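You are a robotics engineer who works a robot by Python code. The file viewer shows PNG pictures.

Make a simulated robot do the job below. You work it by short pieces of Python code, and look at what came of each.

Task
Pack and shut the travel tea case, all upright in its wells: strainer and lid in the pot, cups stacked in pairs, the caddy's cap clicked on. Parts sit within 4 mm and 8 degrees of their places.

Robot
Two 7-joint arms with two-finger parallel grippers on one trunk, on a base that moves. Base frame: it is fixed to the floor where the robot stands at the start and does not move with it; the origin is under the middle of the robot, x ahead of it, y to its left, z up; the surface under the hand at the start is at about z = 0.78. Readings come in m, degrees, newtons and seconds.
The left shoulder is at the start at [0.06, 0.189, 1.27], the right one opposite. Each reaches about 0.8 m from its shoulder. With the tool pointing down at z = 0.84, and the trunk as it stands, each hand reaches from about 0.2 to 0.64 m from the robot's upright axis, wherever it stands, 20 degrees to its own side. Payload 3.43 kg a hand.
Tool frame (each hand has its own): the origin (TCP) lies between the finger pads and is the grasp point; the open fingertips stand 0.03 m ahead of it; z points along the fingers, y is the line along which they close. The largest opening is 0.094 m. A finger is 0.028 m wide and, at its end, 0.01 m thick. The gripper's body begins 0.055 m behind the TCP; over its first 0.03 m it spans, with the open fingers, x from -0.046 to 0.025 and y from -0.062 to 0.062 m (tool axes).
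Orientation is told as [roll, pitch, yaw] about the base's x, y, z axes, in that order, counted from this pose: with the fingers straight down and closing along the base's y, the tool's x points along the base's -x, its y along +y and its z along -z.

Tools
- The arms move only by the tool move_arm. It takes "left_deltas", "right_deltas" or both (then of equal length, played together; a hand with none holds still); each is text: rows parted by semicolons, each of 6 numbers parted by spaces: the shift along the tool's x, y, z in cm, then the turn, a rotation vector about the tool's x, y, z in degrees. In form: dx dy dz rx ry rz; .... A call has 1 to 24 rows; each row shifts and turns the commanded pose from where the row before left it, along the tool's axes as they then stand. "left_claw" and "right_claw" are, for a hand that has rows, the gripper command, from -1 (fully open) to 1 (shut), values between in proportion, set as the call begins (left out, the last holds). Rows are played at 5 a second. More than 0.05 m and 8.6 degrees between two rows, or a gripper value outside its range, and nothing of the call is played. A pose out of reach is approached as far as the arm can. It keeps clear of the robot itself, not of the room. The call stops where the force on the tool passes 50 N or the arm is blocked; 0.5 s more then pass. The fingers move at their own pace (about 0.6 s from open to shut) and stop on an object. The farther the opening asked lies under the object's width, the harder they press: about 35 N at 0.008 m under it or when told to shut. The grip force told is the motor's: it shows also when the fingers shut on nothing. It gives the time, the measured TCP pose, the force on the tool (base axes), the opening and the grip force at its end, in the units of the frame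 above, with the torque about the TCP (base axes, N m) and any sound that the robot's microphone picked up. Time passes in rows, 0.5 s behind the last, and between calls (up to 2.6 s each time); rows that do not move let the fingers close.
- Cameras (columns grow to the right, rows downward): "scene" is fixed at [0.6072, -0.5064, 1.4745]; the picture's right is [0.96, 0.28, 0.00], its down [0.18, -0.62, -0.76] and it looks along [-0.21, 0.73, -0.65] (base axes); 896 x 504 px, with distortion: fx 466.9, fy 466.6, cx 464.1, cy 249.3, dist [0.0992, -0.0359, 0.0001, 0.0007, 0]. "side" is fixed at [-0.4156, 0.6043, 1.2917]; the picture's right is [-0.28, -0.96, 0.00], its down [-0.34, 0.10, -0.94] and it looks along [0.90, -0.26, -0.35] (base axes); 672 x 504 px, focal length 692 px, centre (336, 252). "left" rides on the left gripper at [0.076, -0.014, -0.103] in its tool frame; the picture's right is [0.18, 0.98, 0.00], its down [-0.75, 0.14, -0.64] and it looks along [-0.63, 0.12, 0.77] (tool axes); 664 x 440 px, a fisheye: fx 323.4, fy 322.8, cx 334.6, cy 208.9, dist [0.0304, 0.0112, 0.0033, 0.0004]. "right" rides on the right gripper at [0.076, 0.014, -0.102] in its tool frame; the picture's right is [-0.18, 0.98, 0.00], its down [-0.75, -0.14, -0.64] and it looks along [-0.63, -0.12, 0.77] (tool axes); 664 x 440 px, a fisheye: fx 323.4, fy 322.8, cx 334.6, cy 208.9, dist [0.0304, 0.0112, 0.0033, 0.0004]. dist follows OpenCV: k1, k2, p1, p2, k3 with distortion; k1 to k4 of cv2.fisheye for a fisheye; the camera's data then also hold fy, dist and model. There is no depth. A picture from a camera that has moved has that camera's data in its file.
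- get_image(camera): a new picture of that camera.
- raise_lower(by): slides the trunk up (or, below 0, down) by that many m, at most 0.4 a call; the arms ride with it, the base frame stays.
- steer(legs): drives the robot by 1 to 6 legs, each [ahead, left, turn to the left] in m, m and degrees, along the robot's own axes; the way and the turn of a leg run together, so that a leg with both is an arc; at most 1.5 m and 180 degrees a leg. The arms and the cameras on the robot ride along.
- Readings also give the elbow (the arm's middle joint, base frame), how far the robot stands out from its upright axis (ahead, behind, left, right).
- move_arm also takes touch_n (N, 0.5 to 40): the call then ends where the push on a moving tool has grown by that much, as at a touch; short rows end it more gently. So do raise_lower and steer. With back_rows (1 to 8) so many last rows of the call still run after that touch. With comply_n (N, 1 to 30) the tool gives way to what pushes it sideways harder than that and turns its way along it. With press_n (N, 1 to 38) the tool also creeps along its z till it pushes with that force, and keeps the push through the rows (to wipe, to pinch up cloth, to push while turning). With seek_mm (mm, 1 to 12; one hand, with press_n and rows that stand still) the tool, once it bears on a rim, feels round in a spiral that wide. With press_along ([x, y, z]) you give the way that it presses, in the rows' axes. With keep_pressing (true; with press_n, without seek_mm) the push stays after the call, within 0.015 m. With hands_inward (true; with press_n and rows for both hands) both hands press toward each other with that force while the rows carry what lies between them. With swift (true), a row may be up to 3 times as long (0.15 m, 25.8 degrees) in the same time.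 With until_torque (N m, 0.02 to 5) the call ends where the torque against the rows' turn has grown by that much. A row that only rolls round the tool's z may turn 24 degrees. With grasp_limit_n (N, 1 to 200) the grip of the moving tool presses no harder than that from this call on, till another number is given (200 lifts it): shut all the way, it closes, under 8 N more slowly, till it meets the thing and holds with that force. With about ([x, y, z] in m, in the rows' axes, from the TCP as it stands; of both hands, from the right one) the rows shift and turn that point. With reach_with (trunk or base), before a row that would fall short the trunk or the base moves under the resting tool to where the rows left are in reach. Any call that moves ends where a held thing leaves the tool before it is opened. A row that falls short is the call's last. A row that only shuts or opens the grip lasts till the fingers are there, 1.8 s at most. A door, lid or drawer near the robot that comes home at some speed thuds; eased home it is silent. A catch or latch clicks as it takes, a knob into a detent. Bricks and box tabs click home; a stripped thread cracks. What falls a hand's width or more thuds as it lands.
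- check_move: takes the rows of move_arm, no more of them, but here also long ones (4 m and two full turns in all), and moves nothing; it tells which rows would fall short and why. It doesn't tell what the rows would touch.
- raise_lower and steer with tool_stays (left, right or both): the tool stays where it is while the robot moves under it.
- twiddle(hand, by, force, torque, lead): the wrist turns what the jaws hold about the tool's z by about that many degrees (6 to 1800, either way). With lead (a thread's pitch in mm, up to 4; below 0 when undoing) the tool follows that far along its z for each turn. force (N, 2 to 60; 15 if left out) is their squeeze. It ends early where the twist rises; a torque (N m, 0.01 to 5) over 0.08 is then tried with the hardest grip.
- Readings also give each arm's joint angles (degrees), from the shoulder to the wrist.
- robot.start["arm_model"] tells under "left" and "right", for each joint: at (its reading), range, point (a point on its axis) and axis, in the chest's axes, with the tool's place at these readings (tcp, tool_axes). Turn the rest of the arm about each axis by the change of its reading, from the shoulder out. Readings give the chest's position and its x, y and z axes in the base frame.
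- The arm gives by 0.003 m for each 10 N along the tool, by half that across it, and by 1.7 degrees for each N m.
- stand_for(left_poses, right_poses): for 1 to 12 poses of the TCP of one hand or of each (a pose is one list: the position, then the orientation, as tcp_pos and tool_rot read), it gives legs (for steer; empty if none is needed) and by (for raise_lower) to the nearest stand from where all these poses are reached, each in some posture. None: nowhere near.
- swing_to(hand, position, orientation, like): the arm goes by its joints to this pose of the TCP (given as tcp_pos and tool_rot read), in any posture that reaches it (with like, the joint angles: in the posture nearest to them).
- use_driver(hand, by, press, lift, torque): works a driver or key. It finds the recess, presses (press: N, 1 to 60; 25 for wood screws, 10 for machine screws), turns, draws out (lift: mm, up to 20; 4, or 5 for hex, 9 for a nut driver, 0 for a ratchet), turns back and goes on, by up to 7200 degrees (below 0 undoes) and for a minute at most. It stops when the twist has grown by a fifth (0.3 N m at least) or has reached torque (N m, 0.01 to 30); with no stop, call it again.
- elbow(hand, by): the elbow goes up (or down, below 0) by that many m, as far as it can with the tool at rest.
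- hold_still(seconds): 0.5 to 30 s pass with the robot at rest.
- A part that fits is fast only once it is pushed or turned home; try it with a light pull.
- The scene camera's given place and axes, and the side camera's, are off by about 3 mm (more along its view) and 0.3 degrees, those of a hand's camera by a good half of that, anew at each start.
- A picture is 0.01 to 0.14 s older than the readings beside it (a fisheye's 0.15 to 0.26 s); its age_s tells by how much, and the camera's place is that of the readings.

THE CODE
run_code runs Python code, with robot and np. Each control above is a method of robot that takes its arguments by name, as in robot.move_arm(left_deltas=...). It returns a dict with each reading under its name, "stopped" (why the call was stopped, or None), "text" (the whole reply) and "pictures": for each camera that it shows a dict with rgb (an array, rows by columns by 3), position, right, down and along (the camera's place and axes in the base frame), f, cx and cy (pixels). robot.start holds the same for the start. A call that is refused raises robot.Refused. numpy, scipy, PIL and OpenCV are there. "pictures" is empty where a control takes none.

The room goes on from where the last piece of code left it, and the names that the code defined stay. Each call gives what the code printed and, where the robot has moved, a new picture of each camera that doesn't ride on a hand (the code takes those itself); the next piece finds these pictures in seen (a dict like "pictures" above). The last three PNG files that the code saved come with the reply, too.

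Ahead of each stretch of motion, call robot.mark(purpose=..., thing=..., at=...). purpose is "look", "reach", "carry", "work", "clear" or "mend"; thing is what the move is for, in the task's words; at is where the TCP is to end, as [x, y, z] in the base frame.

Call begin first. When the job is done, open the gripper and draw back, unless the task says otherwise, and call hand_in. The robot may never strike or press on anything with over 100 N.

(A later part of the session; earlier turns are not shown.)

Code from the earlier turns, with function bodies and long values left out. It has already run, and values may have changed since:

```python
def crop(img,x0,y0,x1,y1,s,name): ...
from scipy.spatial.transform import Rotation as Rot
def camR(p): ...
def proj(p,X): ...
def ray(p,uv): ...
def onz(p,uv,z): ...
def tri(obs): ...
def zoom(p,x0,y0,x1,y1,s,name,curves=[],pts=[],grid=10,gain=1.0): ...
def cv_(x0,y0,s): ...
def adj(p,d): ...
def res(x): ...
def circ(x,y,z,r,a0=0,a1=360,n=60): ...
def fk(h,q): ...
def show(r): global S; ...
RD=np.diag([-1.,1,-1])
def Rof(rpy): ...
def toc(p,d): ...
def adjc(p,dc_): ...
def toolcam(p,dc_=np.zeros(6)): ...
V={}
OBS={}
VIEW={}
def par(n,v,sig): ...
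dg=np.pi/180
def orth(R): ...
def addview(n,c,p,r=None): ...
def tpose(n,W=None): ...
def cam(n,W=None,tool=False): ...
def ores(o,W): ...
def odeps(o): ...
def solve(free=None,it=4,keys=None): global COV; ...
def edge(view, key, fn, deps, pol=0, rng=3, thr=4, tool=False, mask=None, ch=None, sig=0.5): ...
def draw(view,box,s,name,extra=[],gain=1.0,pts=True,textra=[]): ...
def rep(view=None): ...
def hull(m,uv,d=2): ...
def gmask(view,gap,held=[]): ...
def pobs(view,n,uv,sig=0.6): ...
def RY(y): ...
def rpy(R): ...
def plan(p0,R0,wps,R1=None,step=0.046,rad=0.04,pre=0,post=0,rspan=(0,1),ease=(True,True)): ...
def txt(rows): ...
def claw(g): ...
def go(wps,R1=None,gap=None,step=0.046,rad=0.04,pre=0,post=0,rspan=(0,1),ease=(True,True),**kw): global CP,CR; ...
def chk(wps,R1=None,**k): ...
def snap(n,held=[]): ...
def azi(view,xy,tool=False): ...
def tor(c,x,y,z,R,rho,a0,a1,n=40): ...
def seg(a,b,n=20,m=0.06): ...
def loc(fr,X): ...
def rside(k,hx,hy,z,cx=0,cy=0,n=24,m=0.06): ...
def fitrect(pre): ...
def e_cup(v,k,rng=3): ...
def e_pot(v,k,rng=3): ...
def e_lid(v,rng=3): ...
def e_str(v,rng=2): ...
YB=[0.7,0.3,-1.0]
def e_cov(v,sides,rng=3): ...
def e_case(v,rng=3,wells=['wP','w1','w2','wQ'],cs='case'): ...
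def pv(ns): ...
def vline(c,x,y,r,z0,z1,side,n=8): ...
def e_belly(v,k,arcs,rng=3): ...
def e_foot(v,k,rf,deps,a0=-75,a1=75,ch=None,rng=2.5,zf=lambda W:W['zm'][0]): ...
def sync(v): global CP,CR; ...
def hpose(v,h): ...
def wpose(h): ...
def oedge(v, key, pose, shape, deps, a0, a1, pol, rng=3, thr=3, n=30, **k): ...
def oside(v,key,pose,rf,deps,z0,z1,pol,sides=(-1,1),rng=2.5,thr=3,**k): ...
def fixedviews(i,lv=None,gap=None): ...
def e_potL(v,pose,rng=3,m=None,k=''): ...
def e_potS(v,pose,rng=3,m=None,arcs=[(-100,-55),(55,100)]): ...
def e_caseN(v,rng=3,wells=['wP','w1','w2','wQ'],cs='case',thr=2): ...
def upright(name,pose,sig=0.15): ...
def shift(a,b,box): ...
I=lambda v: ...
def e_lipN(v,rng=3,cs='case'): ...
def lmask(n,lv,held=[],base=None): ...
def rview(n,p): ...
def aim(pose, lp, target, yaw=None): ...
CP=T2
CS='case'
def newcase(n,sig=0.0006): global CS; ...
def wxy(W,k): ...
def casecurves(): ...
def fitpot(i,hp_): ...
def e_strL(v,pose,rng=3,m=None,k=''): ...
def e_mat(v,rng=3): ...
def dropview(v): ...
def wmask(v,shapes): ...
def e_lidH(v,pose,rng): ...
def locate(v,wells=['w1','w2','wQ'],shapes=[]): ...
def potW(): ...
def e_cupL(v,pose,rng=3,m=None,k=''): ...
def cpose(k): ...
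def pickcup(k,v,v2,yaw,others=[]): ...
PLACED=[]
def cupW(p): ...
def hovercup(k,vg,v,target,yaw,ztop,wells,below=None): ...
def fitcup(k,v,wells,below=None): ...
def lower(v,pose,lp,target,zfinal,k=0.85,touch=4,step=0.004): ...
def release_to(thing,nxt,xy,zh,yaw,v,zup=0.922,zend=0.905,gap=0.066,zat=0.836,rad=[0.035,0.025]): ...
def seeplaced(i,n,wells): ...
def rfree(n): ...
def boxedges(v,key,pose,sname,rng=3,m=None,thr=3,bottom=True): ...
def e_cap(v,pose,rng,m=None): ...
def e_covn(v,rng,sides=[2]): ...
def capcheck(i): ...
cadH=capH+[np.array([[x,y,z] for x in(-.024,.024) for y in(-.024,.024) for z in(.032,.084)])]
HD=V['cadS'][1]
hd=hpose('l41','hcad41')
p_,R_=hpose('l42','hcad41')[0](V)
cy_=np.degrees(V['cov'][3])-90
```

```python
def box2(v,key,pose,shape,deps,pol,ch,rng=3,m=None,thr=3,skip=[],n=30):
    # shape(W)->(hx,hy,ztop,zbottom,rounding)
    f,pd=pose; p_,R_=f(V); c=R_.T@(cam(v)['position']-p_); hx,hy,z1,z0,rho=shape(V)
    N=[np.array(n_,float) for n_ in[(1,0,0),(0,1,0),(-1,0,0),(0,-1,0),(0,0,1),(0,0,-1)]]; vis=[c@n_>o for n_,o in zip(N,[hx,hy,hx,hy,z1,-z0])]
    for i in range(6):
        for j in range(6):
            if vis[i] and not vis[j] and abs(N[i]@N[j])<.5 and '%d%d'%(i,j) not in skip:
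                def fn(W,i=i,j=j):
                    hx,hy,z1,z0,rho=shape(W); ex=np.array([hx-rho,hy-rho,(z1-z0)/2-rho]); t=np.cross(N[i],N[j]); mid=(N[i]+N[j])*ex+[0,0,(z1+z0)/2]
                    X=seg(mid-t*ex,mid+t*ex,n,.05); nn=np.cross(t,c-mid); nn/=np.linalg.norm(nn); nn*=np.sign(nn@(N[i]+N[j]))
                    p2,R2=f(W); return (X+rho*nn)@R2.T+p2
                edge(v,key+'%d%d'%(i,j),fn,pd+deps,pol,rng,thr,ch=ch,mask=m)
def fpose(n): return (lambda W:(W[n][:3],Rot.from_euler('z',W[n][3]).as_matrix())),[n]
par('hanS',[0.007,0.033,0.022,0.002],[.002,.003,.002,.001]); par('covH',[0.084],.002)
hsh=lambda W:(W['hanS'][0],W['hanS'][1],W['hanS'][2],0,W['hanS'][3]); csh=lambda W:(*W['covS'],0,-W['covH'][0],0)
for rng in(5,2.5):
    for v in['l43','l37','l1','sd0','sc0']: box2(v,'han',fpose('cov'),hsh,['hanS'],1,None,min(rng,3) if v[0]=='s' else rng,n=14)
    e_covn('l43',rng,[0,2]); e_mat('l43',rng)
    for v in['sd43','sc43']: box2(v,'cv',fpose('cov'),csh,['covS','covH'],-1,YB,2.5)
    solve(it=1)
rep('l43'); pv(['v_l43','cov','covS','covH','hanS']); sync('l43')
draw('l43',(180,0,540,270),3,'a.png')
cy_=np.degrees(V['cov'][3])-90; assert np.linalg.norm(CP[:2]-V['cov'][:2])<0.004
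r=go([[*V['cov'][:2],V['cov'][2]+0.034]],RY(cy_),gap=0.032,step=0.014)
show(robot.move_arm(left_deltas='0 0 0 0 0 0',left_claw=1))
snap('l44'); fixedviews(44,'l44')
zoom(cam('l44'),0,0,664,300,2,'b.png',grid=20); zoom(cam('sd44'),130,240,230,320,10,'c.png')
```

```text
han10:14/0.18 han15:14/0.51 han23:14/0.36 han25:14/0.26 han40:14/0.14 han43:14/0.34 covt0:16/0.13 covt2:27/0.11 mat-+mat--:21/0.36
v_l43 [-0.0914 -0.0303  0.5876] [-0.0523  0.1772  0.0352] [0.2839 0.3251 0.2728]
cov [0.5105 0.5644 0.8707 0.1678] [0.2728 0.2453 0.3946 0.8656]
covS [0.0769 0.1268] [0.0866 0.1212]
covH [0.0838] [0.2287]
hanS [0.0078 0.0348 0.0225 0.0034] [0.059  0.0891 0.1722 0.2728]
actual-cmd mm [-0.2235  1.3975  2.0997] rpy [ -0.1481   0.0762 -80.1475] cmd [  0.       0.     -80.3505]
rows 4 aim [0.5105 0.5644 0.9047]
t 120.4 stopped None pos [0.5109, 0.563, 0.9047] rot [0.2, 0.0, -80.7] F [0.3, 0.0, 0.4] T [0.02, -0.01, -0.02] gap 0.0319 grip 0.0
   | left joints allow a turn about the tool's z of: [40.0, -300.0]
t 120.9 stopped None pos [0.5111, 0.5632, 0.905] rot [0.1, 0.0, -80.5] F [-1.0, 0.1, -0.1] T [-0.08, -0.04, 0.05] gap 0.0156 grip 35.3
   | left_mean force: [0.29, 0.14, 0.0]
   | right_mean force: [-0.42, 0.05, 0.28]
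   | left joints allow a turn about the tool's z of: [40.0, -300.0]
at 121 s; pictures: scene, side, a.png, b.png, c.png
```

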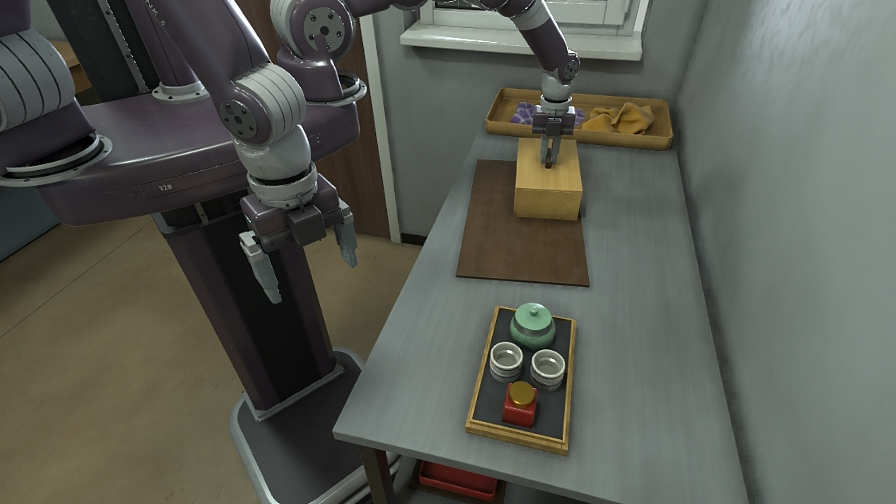

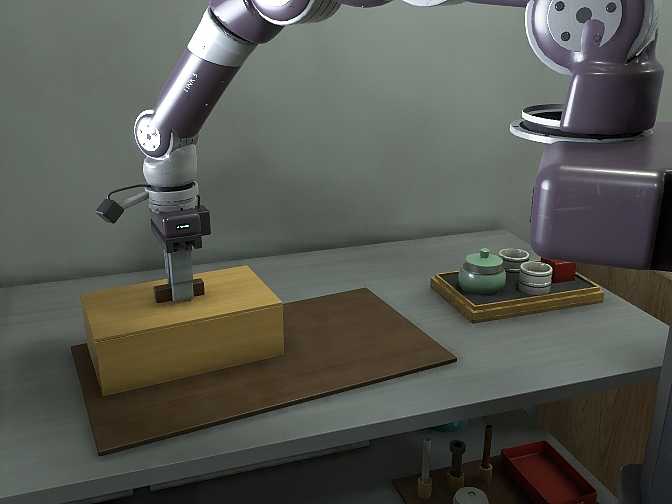

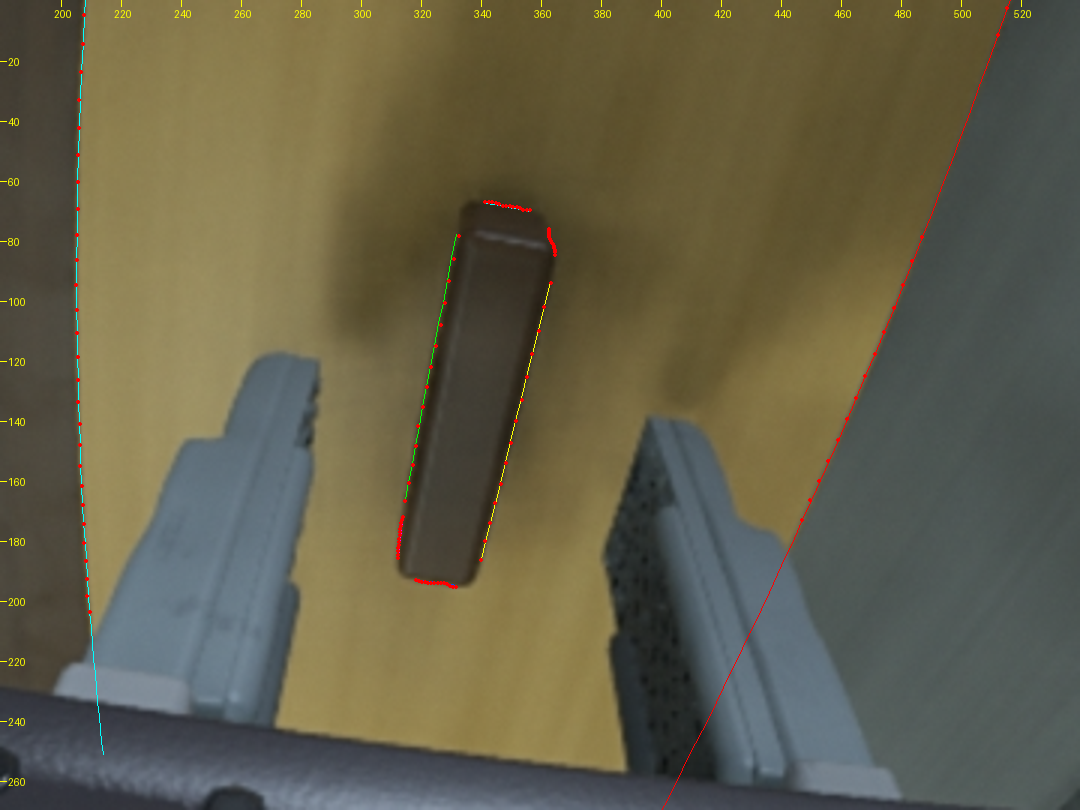

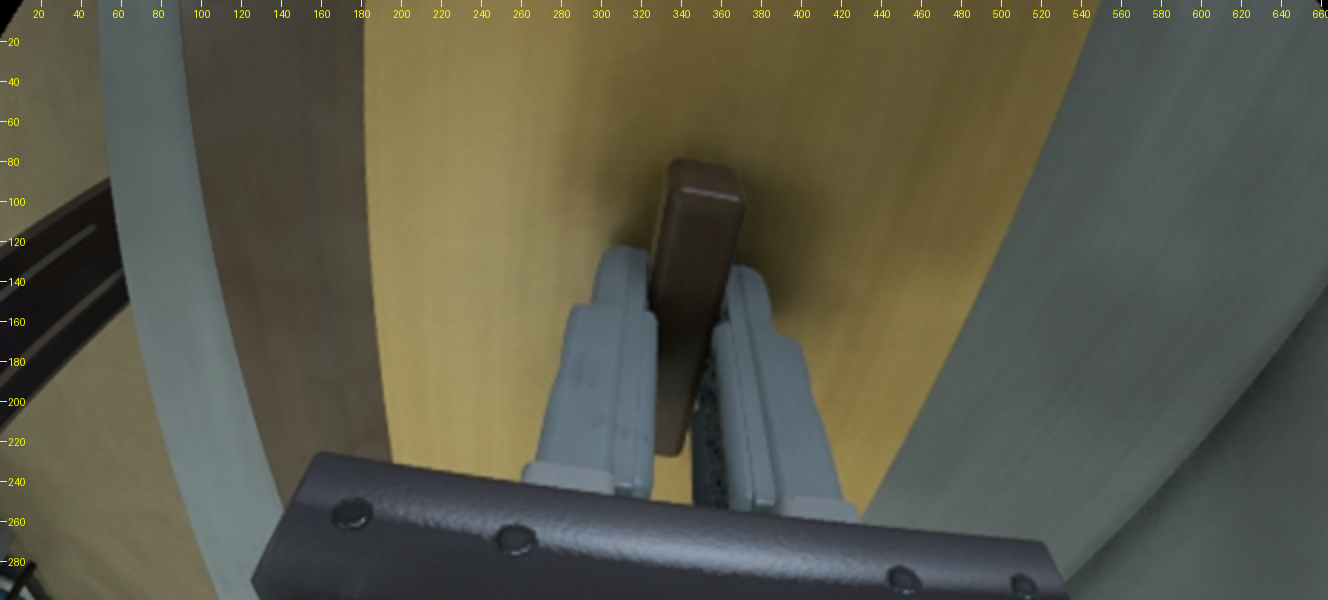

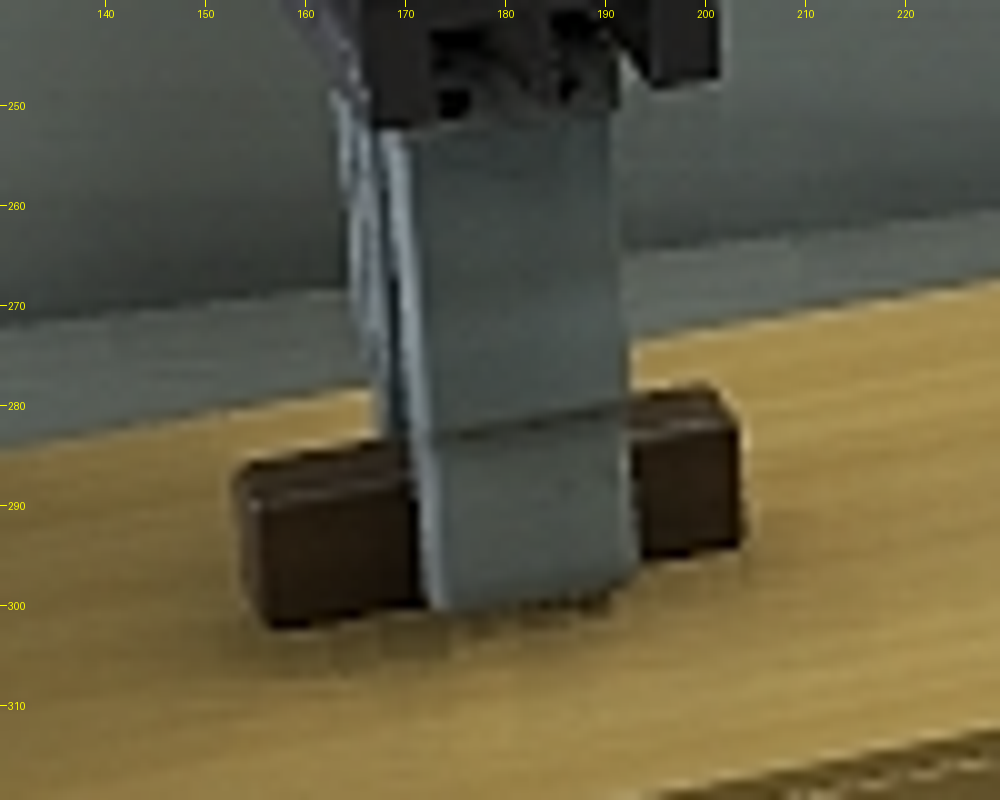

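```python
pt,Rt=tpose('l44'); pc_,Rc=fpose('cov')[0](V)
RZ=Rot.from_euler('z',90,degrees=True).as_matrix()
def hposeC(v,h):
    f,d=hpose(v,h)
    def g(W): p_,R_=f(W); return p_,R_@RZ
    return g,d
h0=np.concatenate([Rt.T@(pc_-pt),Rot.from_matrix(Rt.T@Rc@RZ.T@RD).as_rotvec()]); print(h0)
par('hcov',[h0[0],0,h0[2],0,h0[4],0],[.002,.0003,.002,.3*dg,1*dg,.3*dg]); hv=hposeC('l44','hcov'); upright('up44',hv,0.1)
OBS['covz']={'raw':lambda W:(hposeC('l44','hcov')[0](W)[0][2]-W['cov'][2])/0.0002,'deps':['v_l44','hcov','cov']}
par('baseS',[0.0769,0.1268,-0.002,-0.021],[.001,.001,.003,.003]); bsh=lambda W:(*W['baseS'],0)
def chestmask(v): VIEW[v]['mask'][:274,525:]=1
for v in['sc43','sd43','r43']: wmask(v,[potW()]+[cupW(V[n]) for n in PLACED]+[loc(V['cad2'],[[x,y,z] for x in(-.024,.024) for y in(-.024,.024) for z in(.015,-.04)])])
chestmask('sd43')
for rng in(4,2.5):
    box2('l44','han',hv,hsh,['hanS'],1,None,rng,n=14); box2('l44','cv',hv,csh,['covS','covH'],-1,YB,rng,n=50); e_mat('l44',rng)
    for v in['sd44','sc44']: box2(v,'cv',hv,csh,['covS','covH'],-1,YB,2.5)
    for v in['sc43','sd43','r43']: box2(v,'bs',fpose(CS),bsh,['baseS'],-1,YB,2.5); e_case(v,2.5,[],CS)
    solve(it=1)
rep('l44'); rep('sc43'); rep('sd43'); rep('r43'); pv(['v_l44','hcov',CS,'baseS','lipN']); sync('l44')
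HV=V['covH'][0]
T,Rn=aim(hv,[0,0,-HV],[*V[CS][:2],0.88],V[CS][3]); print(T,rpy(Rn))
wps=[[CP[0],CP[1],0.96],[0.535,0.30,1.016],[T[0],T[1],1.016],T]; kw=dict(rad=[0.04,0.1,0.015],step=0.042,post=2,rspan=(0.1,0.85))
Pp=chk(wps,Rn,**kw)
robot.mark(purpose='carry',thing='case cover',at=[float(T[0]),float(T[1]),float(T[2]-0.082)])
r=go(wps,Rn,**kw)
snap('l45'); fixedviews(45,'l45'); rfree('r45'); chestmask('sd45')
print(shift(I('l44'),I('l45'),(320,70,385,120)))
hv=hposeC('l45','hcov'); p_,R_=hv[0](V)
def covcurves(hv):
    p_,R_=hv[0](V); return [np.vstack([rside(k,*V['covS'],z,m=0) for k in range(4)])@R_.T+p_ for z in(0,-HV)]
zoom(cam('sc45'),440,250,620,470,5,'a.png',covcurves(hv)); zoom(cam('sd45'),410,170,620,335,5,'b.png',covcurves(hv)); zoom(cam('r45'),450,20,664,260,4,'c.png',covcurves(hv))
```

```text
[ 0.0016 -0.0006  0.0341  0.0021  0.0011 -0.0026]
han15:14/0.08 han25:4/2.25 cv40:35/0.06 cv42:29/0.07 mat-+mat--:19/0.09
cv21:30/0.21 cv25:30/0.24 cv30:30/0.17 cv35:30/0.12 cv40:30/0.07 cv41:17/0.19 bs30:30/0.13 bs32:30/0.03 bs35:30/0.17 bs40:30/0.07 bs41:12/0.19 bs42:30/0.22 lipf0:35/0.18 lipf1:13/0.15 lipf2:33/0.11 lipi3:25/0.07
cv10:30/0.05 cv15:29/0.20 cv23:30/0.10 cv25:30/0.08 cv40:25/0.05 cv43:30/0.05 bs10:30/0.27 bs15:30/0.04 bs23:30/0.11 bs25:30/0.05 bs43:13/1.21 lipf0:4/0.39 lipi1:37/0.12 lipi2:30/0.12 lipf3:13/1.41 bs40:5/1.60
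bs21:30/0.26 bs25:22/0.10 bs41:19/0.39 lipf0:4/0.64 lipf1:20/0.76 lipi2:23/0.04
v_l44 [0.0633 0.2797 0.4442] [-0.0024 -0.0183 -0.0542] [0.3149 0.3182 0.2581]
hcov [ 0.0014  0.      0.0346  0.0025  0.0012 -0.0016] [0.1815 0.1101 0.3751 1.7179 1.6396 1.315 ]
c2 [ 0.5671 -0.0118  0.8001  0.044 ] [0.2264 0.2128 0.3855 0.7131]
baseS [ 0.0766  0.1265  0.0005 -0.0219] [0.125  0.1725 0.3432 0.2067]
lipN [0.068  0.1179 0.0048] [0.0712 0.1022 0.0853]
actual-cmd mm [ 0.8821 -1.2069  0.5153] rpy [  0.1401  -0.0693 -80.5885] cmd [  0.       0.     -80.3878]
[ 0.567  -0.0132  0.9984] [  0.1457  -0.0662 -87.5759]
20 every row is in reach
rows 20 aim [ 0.567  -0.0132  0.9984]
t 125.1 stopped None pos [0.5667, -0.0138, 0.9983] rot [0.0, 0.2, -87.4] F [0.0, -0.8, -2.6] T [-0.03, -0.02, -0.01] gap 0.0156 grip 35.1
   | left_mean force: [0.07, -0.23, -3.52]
   | right_mean force: [-0.06, -0.04, -0.07]
   | left joints allow a turn about the tool's z of: [110.0, -230.0]
(array([-0.26, -0.56], dtype=float32), 0.951)
at 125 s; pictures: scene, side, a.png, b.png, c.png
```

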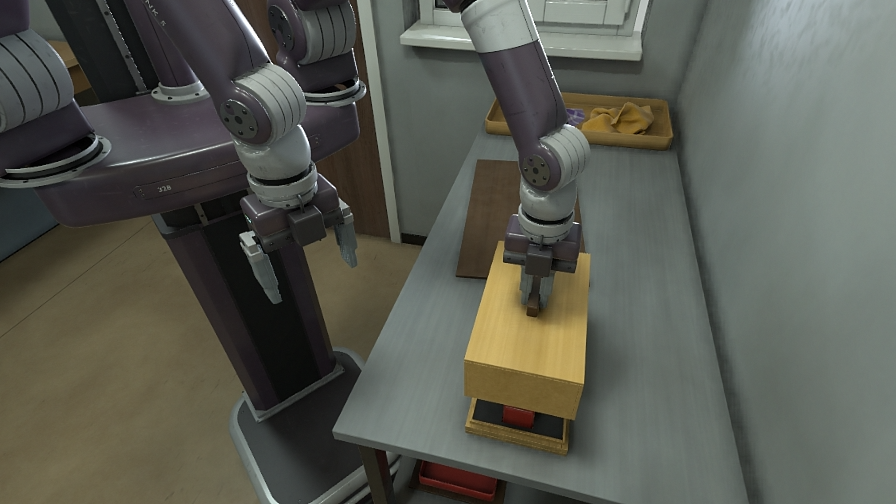

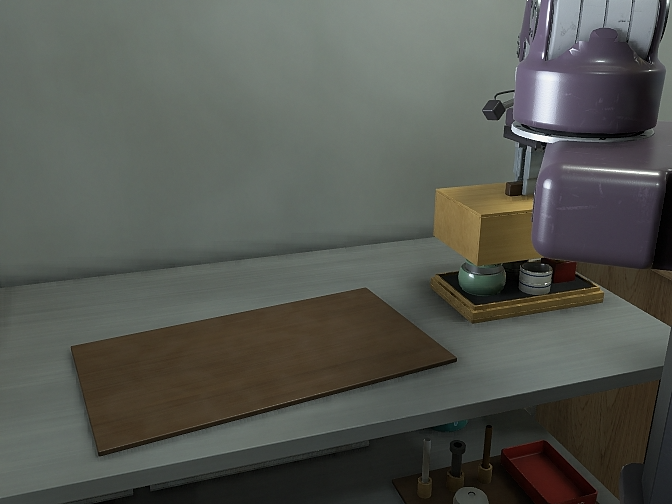

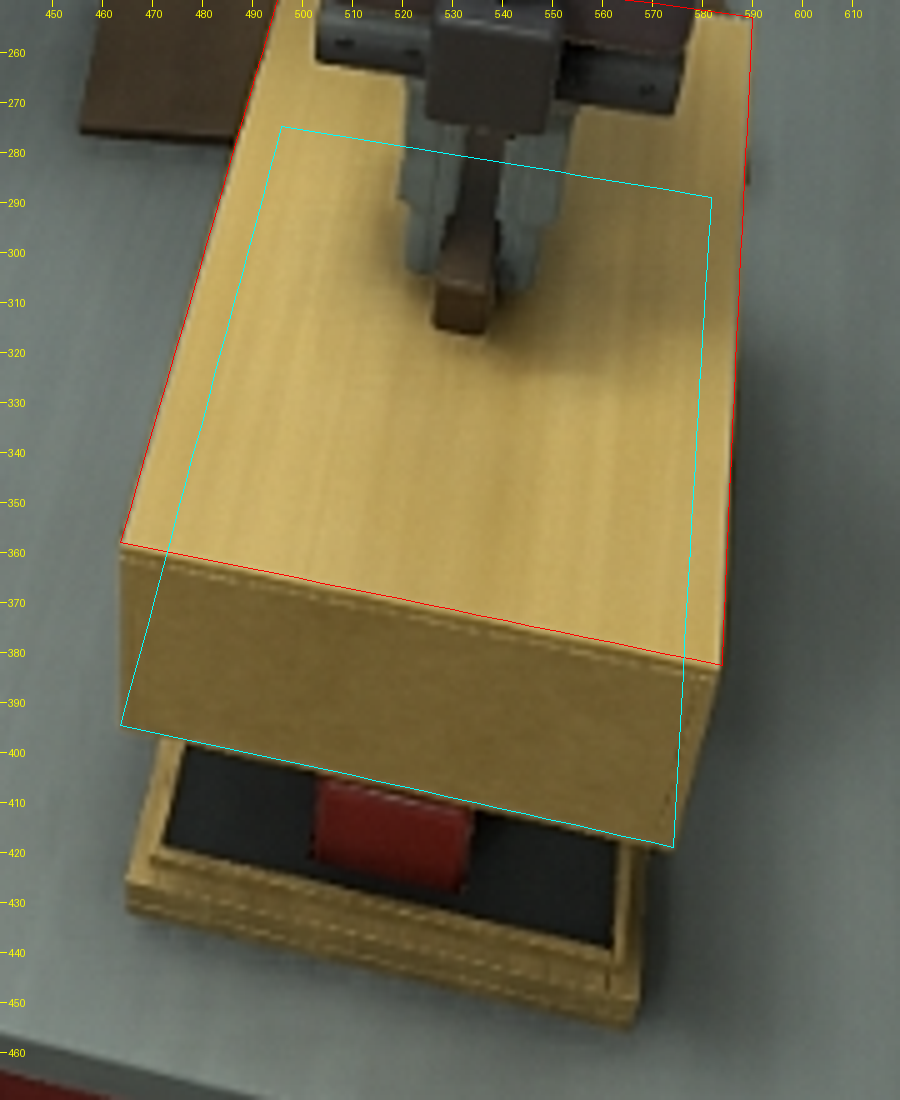

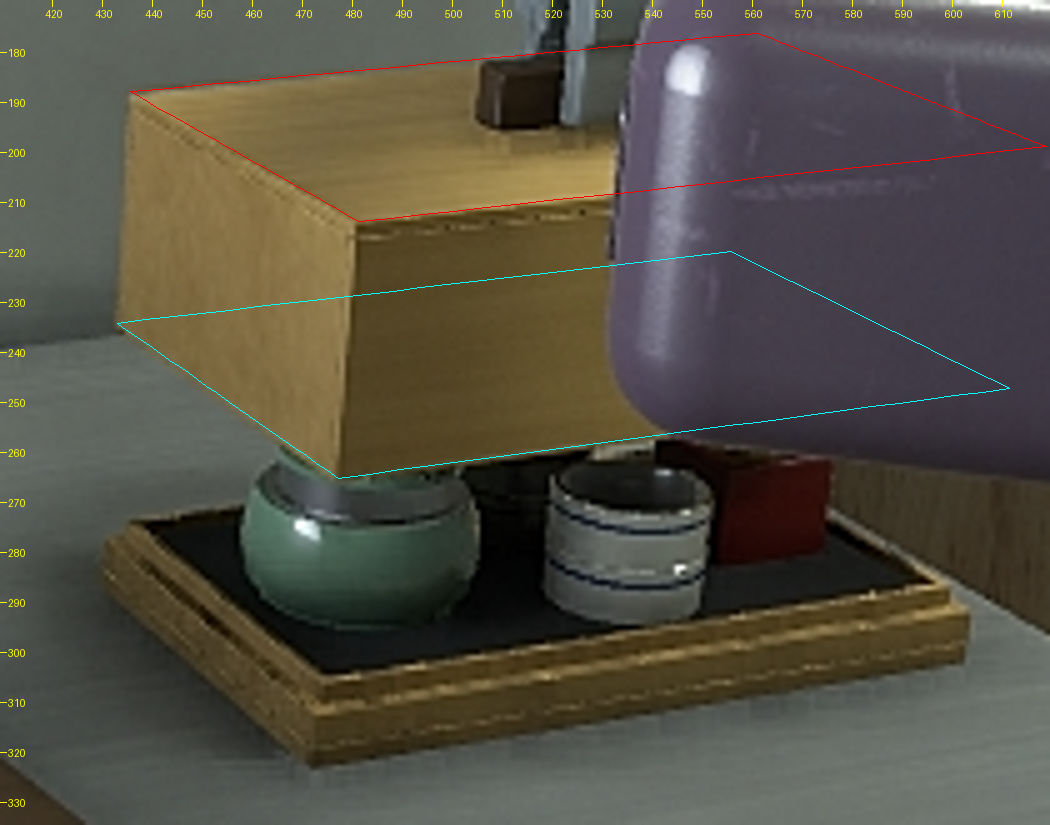

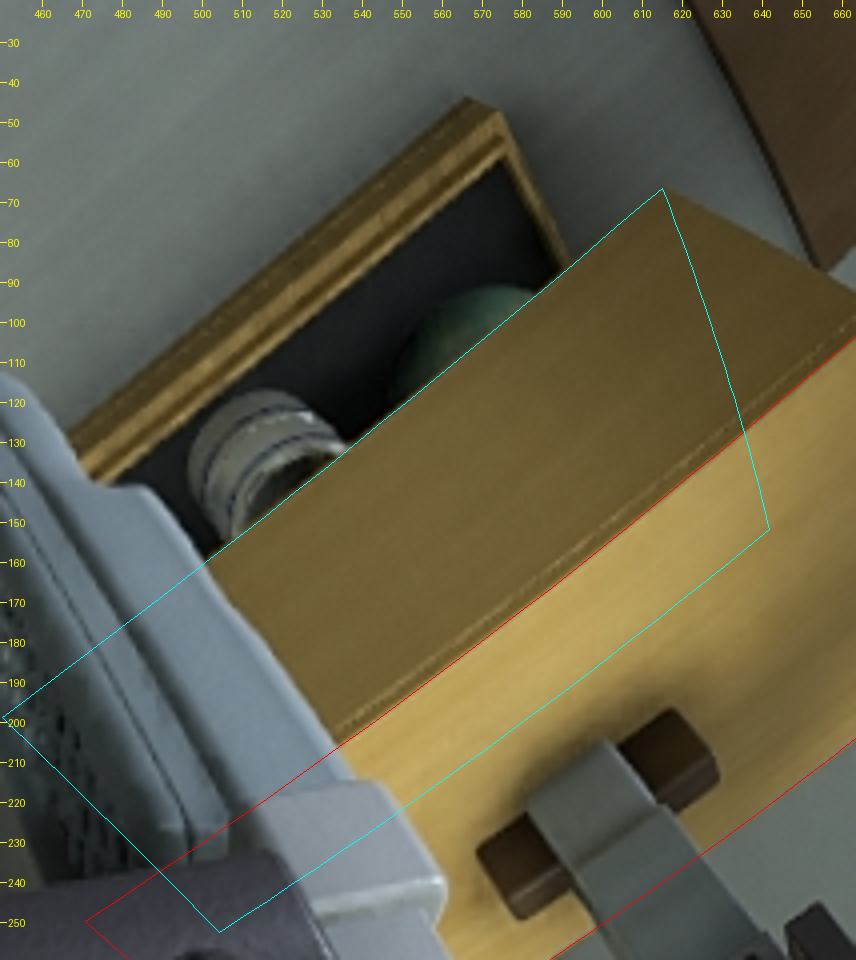

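```python
def fitcov(i):
    l='l%d'%i; h='hcov%d'%i; par(h,V['hcov'],.05); OBS['tie'+h]={'raw':lambda W:(W[h]-W['hcov'])/np.array([.0003,.0001,.0003,.1*dg,.5*dg,.1*dg]),'deps':[h,'hcov']}
    hv=hposeC(l,h); lmask('r%d'%i,l,[],VIEW['r1']['mask']); lmask('sc%d'%i,l)
    for rng in(3,2):
        box2(l,'han',hv,hsh,['hanS'],1,None,rng,n=14); box2(l,'cv',hv,csh,['covS','covH'],-1,YB,rng,n=50)
        for v,tops in[('sc%d'%i,[3]),('sd%d'%i,[2]),('r%d'%i,[2])]:
            p_,R_=hv[0](V); q=cam(v); mc=VIEW[v]['mask'].copy(); mb=mc.copy()
            hull(mb,proj(q,np.vstack(covcurves(hv))),2); hull(mc,proj(q,loc(V[CS],np.vstack([rside(k,*V['baseS'][:2],z,m=0) for k in range(4) for z in(0.003,-.022)]))),2)
            box2(v,'cv',hv,csh,['covS','covH'],-1,YB,rng,mc,n=40); box2(v,'bs',fpose(CS),bsh,['baseS'],-1,YB,rng,mb)
            for k in tops:
                def fn(W,k=k): p2,R2=hv[0](W); return rside(k,*W['covS'],0,n=40)@R2.T+p2
                edge(v,'top%d'%k,fn,hv[1]+['covS'],-1,1.5,4)
        solve(it=1)
    for v in[l,'sc%d'%i,'sd%d'%i,'r%d'%i]: print(v,{k[1]:float(np.round(np.median(ores(o,V)*o['sig']),2)) for k,o in OBS.items() if o.get('view')==v})
    p_,R_=hv[0](V); pv(['v_'+l,h,CS,'covS','baseS'])
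    print('bottom',p_+R_@[0,0,-V['covH'][0]],'tilt',np.degrees(R_[:2,2]),'yaw',np.degrees(np.arctan2(R_[1,0],R_[0,0])),np.degrees(V[CS][3])); return hv
hv=fitcov(45); sync('l45')
T,Rn=aim(hv,[0,0,-HV],[*V[CS][:2],V[CS][2]+0.0105],V[CS][3]); print(T,rpy(Rn)); assert np.linalg.norm(T[:2]-CP[:2])<0.004
r=go([T],Rn,step=0.018,post=2,rspan=(0,0.5))
snap('l46'); fixedviews(46,'l46'); rfree('r46'); chestmask('sd46')
hv=fitcov(46)
draw('sc46',(450,270,600,465),6,'a.png',pts=False); draw('sd46',(420,215,615,335),6,'b.png',pts=False); draw('r46',(450,20,664,240),5,'c.png',pts=False)
```

```text
l45 {'han15': 0.06, 'cv40': 0.02, 'cv42': -0.05}
sc45 {'cv30': -0.05, 'cv32': -0.03, 'cv40': -0.0, 'cv42': -0.0, 'bs30': -0.27, 'bs32': -0.0, 'bs35': -0.12, 'bs40': 0.15, 'bs42': 0.31, 'top3': -0.11}
sd45 {'cv10': 0.1, 'cv15': -0.18, 'cv40': -0.02, 'bs10': 0.02, 'bs15': -0.15, 'bs23': -0.01, 'bs25': 0.05, 'bs40': -1.37, 'bs43': -0.58, 'top2': -0.09}
r45 {'cv21': -0.11, 'cv25': 0.1, 'cv40': -0.05, 'bs21': -0.38, 'bs25': 0.09, 'bs41': 0.58, 'top2': 0.05}
v_l45 [ 0.1374  0.0358 -1.0138] [ 0.0592  0.0023 -0.025 ] [0.2857 0.2806 0.2882]
hcov45 [0.0015 0.     0.0347 0.003  0.0025 0.    ] [0.1841 0.1054 0.3684 1.655  1.7732 1.2284]
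c2 [ 0.5671 -0.0118  0.8002  0.0441] [0.2202 0.209  0.3835 0.695 ]
covS [0.0769 0.1269] [0.071  0.1061]
baseS [ 0.0766  0.1266  0.001  -0.0219] [0.1003 0.133  0.2395 0.1536]
bottom [ 0.566  -0.0118  0.878 ] tilt [ 0.2691 -0.3096] yaw 2.535730712809247 2.5286521469450953
actual-cmd mm [-0.4977 -0.6169 -1.7358] rpy [ -0.0856   0.1791 -87.4634] cmd [  0.1457  -0.0662 -87.5759]
[ 0.567  -0.0132  0.9292] [  0.1695  -0.1421 -87.4697]
rows 8 aim [ 0.567  -0.0132  0.9292]
t 126.7 stopped None pos [0.5672, -0.0132, 0.9306] rot [0.4, -0.1, -87.6] F [-0.1, -0.1, -2.3] T [0.0, -0.03, -0.01] gap 0.0156 grip 34.9
   | left_mean force: [0.21, -0.41, -3.34]
   | right_mean force: [0.27, -0.06, -0.03]
   | left joints allow a turn about the tool's z of: [110.0, -230.0]
l46 {'han10': -0.1, 'han15': 0.04, 'cv40': 0.06, 'cv42': -0.05}
sc46 {'cv30': 0.05, 'cv32': 0.15, 'cv40': 0.02, 'cv42': -0.02, 'bs30': -0.19, 'bs32': -0.05, 'bs35': -0.09, 'top3': -0.01}
sd46 {'cv10': 0.04, 'cv23': 0.05, 'cv40': -0.02, 'bs10': 0.04, 'bs15': -0.13, 'bs23': 0.05, 'bs25': 0.05, 'top2': -0.04}
r46 {'cv21': 0.07, 'cv40': 0.03, 'cv41': -0.03, 'bs21': -0.13, 'bs25': 0.1, 'top2': -0.1}
v_l46 [-0.2358  0.421  -1.2805] [ 0.0061 -0.0382  0.0621] [0.2607 0.2678 0.2815]
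hcov46 [ 0.0014  0.      0.0347  0.0026  0.0009 -0.0003] [0.1745 0.0918 0.3658 1.4016 1.763  1.215 ]
c2 [ 0.5671 -0.0119  0.8002  0.0442] [0.2149 0.2058 0.3818 0.6833]
covS [0.0769 0.1268] [0.067  0.1011]
baseS [ 0.0766  0.1266  0.0012 -0.0219] [0.09   0.1164 0.2287 0.1296]
bottom [ 0.5683 -0.0119  0.8108] tilt [-0.2981  0.1163] yaw 2.5435611882070233 2.5346223815930697
at 127 s; pictures: scene, side, a.png, b.png, c.png
```

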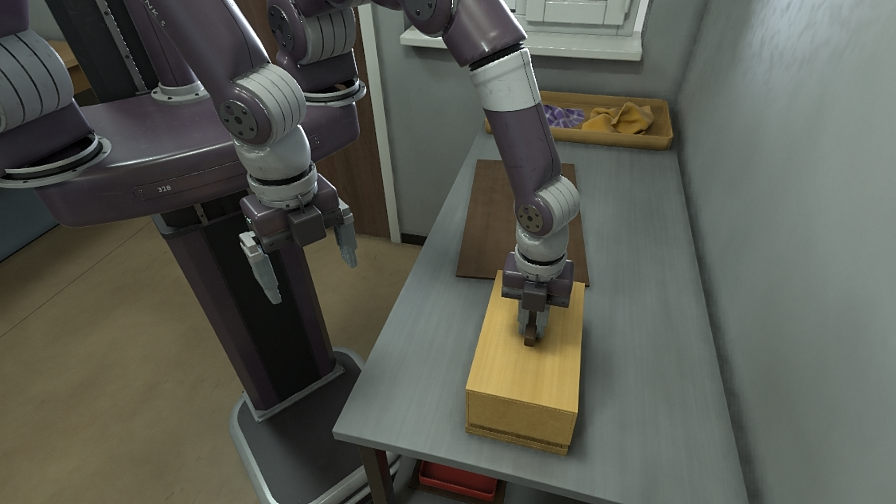

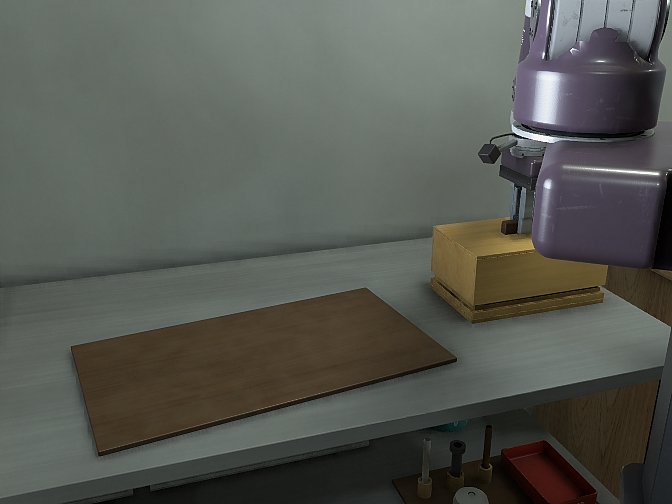

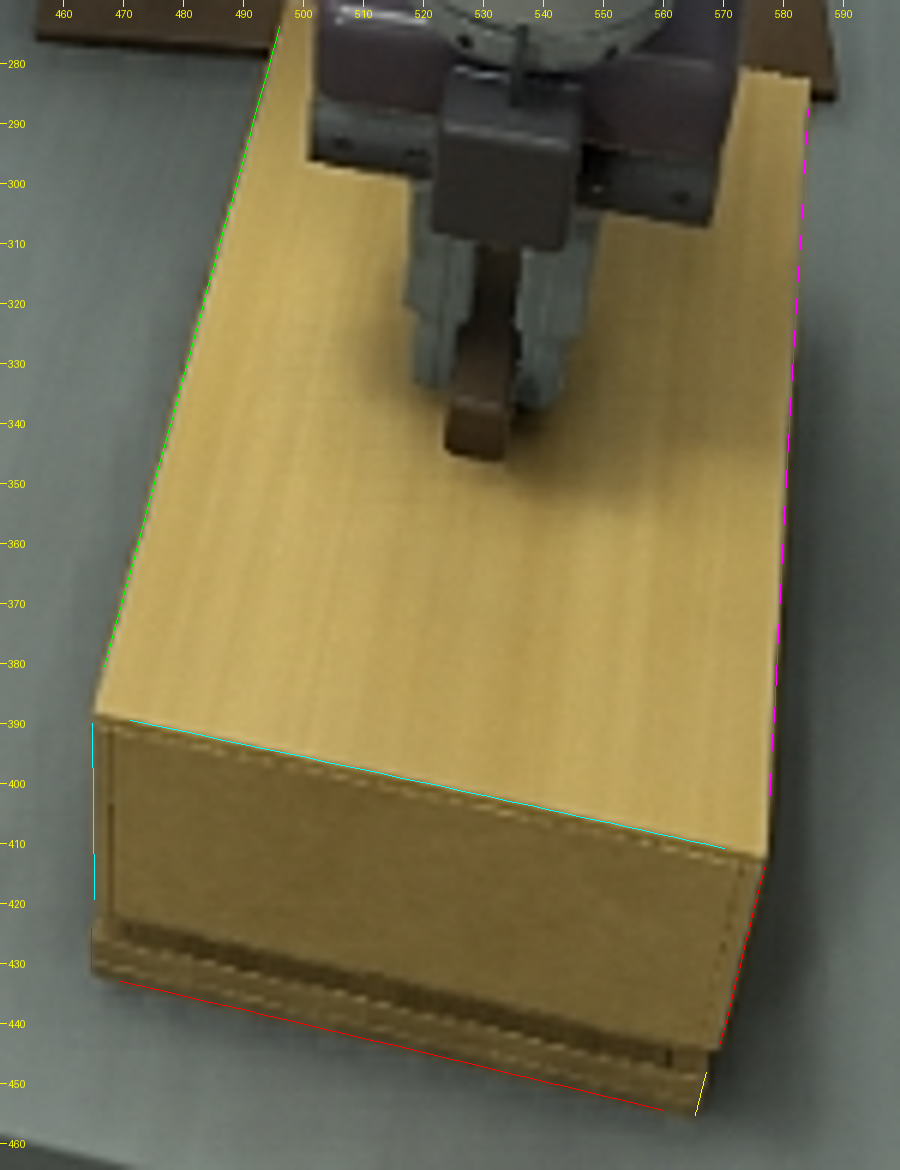

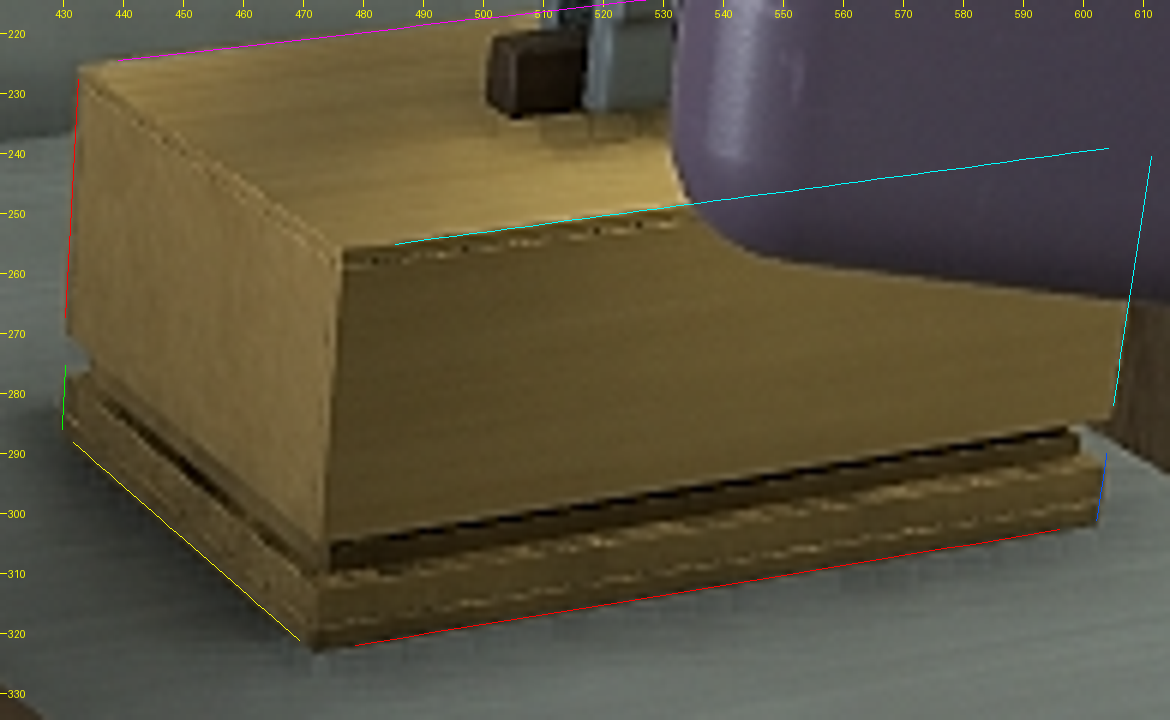

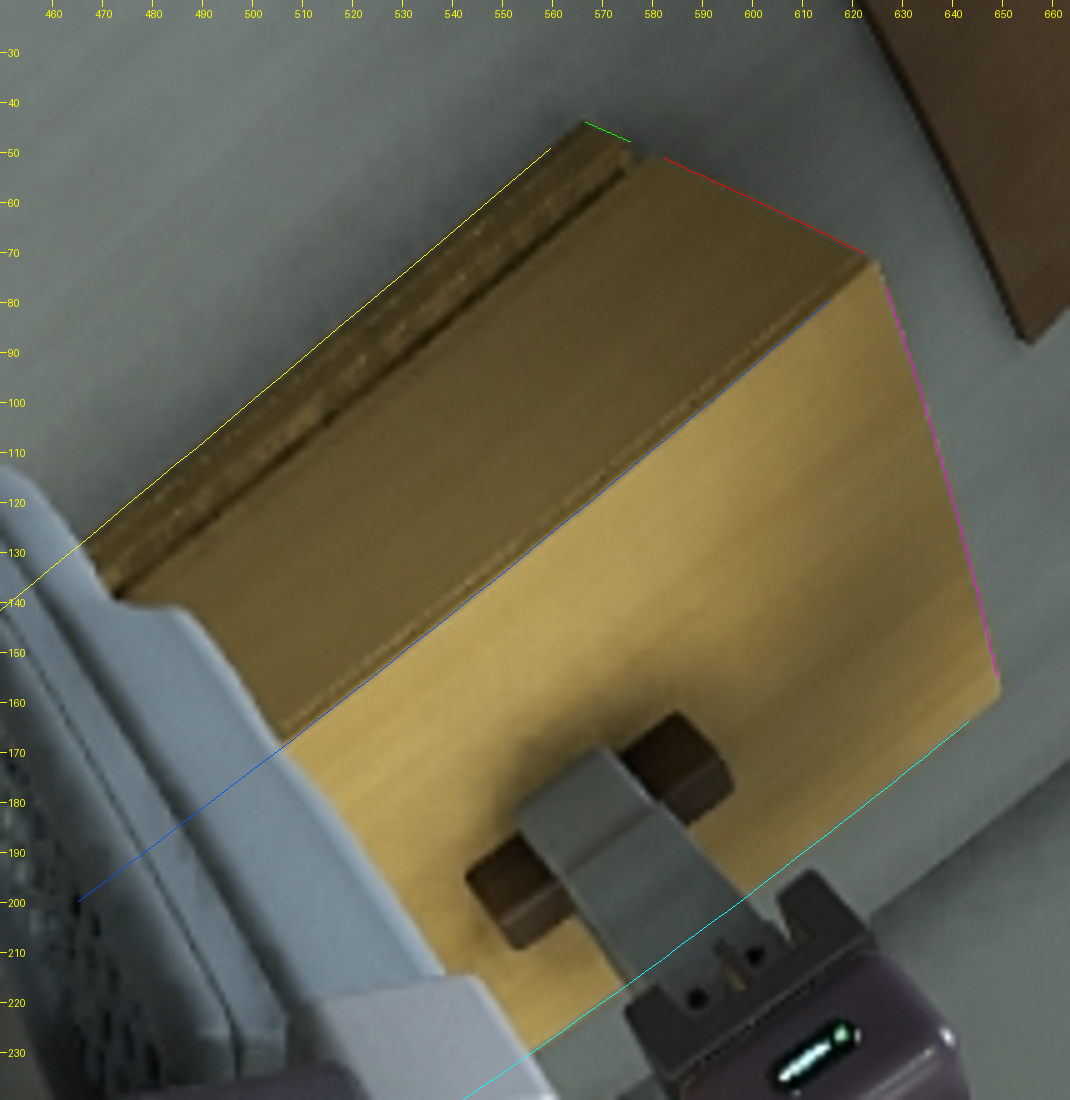

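```python
r=lower('l46',hv,[0,0,-V['covH'][0]],V[CS][:2],V[CS][2]-0.0045,k=0.95,step=0.003,touch=6)
snap('l47'); fixedviews(47,'l47'); rfree('r47'); chestmask('sd47')
hv=fitcov(47)
zoom(cam('sc47'),450,370,590,465,8,'a.png',gain=1.3); zoom(cam('sd47'),420,215,615,335,6,'b.png',gain=1.3); zoom(cam('r47'),450,20,664,240,5,'c.png',gain=1.3)
```

```text
actual-cmd mm [0.6152 0.1635 0.2904] rpy [  0.441   -0.1829 -87.4718] cmd [  0.1695  -0.1421 -87.4697]
corr mm [-1.1998  0.0549]
rows 9 aim [ 0.5665 -0.013   0.9144]
t 128.7 stopped None pos [0.5672, -0.0139, 0.9176] rot [0.2, -0.1, -87.5] F [-0.3, 0.6, 1.8] T [-0.23, 0.18, -0.08] gap 0.0156 grip 35.4
   | left_mean force: [0.38, 1.06, 2.05]
   | right_mean force: [-0.14, 0.01, 0.15]
   | left joints allow a turn about the tool's z of: [110.0, -230.0]
l47 {'han15': 0.0, 'cv40': 0.03, 'cv42': -0.07, 'han10': -0.06}
sc47 {'cv30': -0.04, 'cv32': -0.09, 'cv40': 0.02, 'cv42': 0.04, 'bs30': -0.07, 'bs32': -0.08, 'bs35': -0.04, 'top3': -0.03}
sd47 {'cv10': 0.01, 'cv23': 0.05, 'cv40': -0.01, 'bs10': -0.04, 'bs15': -0.11, 'bs23': 0.05, 'bs25': 0.04, 'top2': -0.03}
r47 {'cv21': 0.09, 'cv40': 0.06, 'cv41': -0.17, 'bs21': 0.06, 'bs25': -0.03, 'top2': -0.02}
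v_l47 [-0.2472 -0.1781 -0.2887] [ 0.0361  0.0013 -0.0013] [0.2537 0.2599 0.2763]
hcov47 [ 0.0014 -0.      0.0347  0.0032  0.0031  0.0005] [0.1722 0.0909 0.3641 1.3751 1.7752 1.2075]
c2 [ 0.5671 -0.0118  0.8002  0.0443] [0.2101 0.2029 0.3802 0.674 ]
covS [0.0769 0.1269] [0.0643 0.0974]
baseS [ 0.0766  0.1266  0.0013 -0.022 ] [0.0832 0.1068 0.2248 0.1153]
bottom [ 0.5665 -0.0122  0.7983] tilt [ 0.0171 -0.0572] yaw 2.4762721789324504 2.5372727618759026
at 129 s; pictures: scene, side, a.png, b.png, c.png
```

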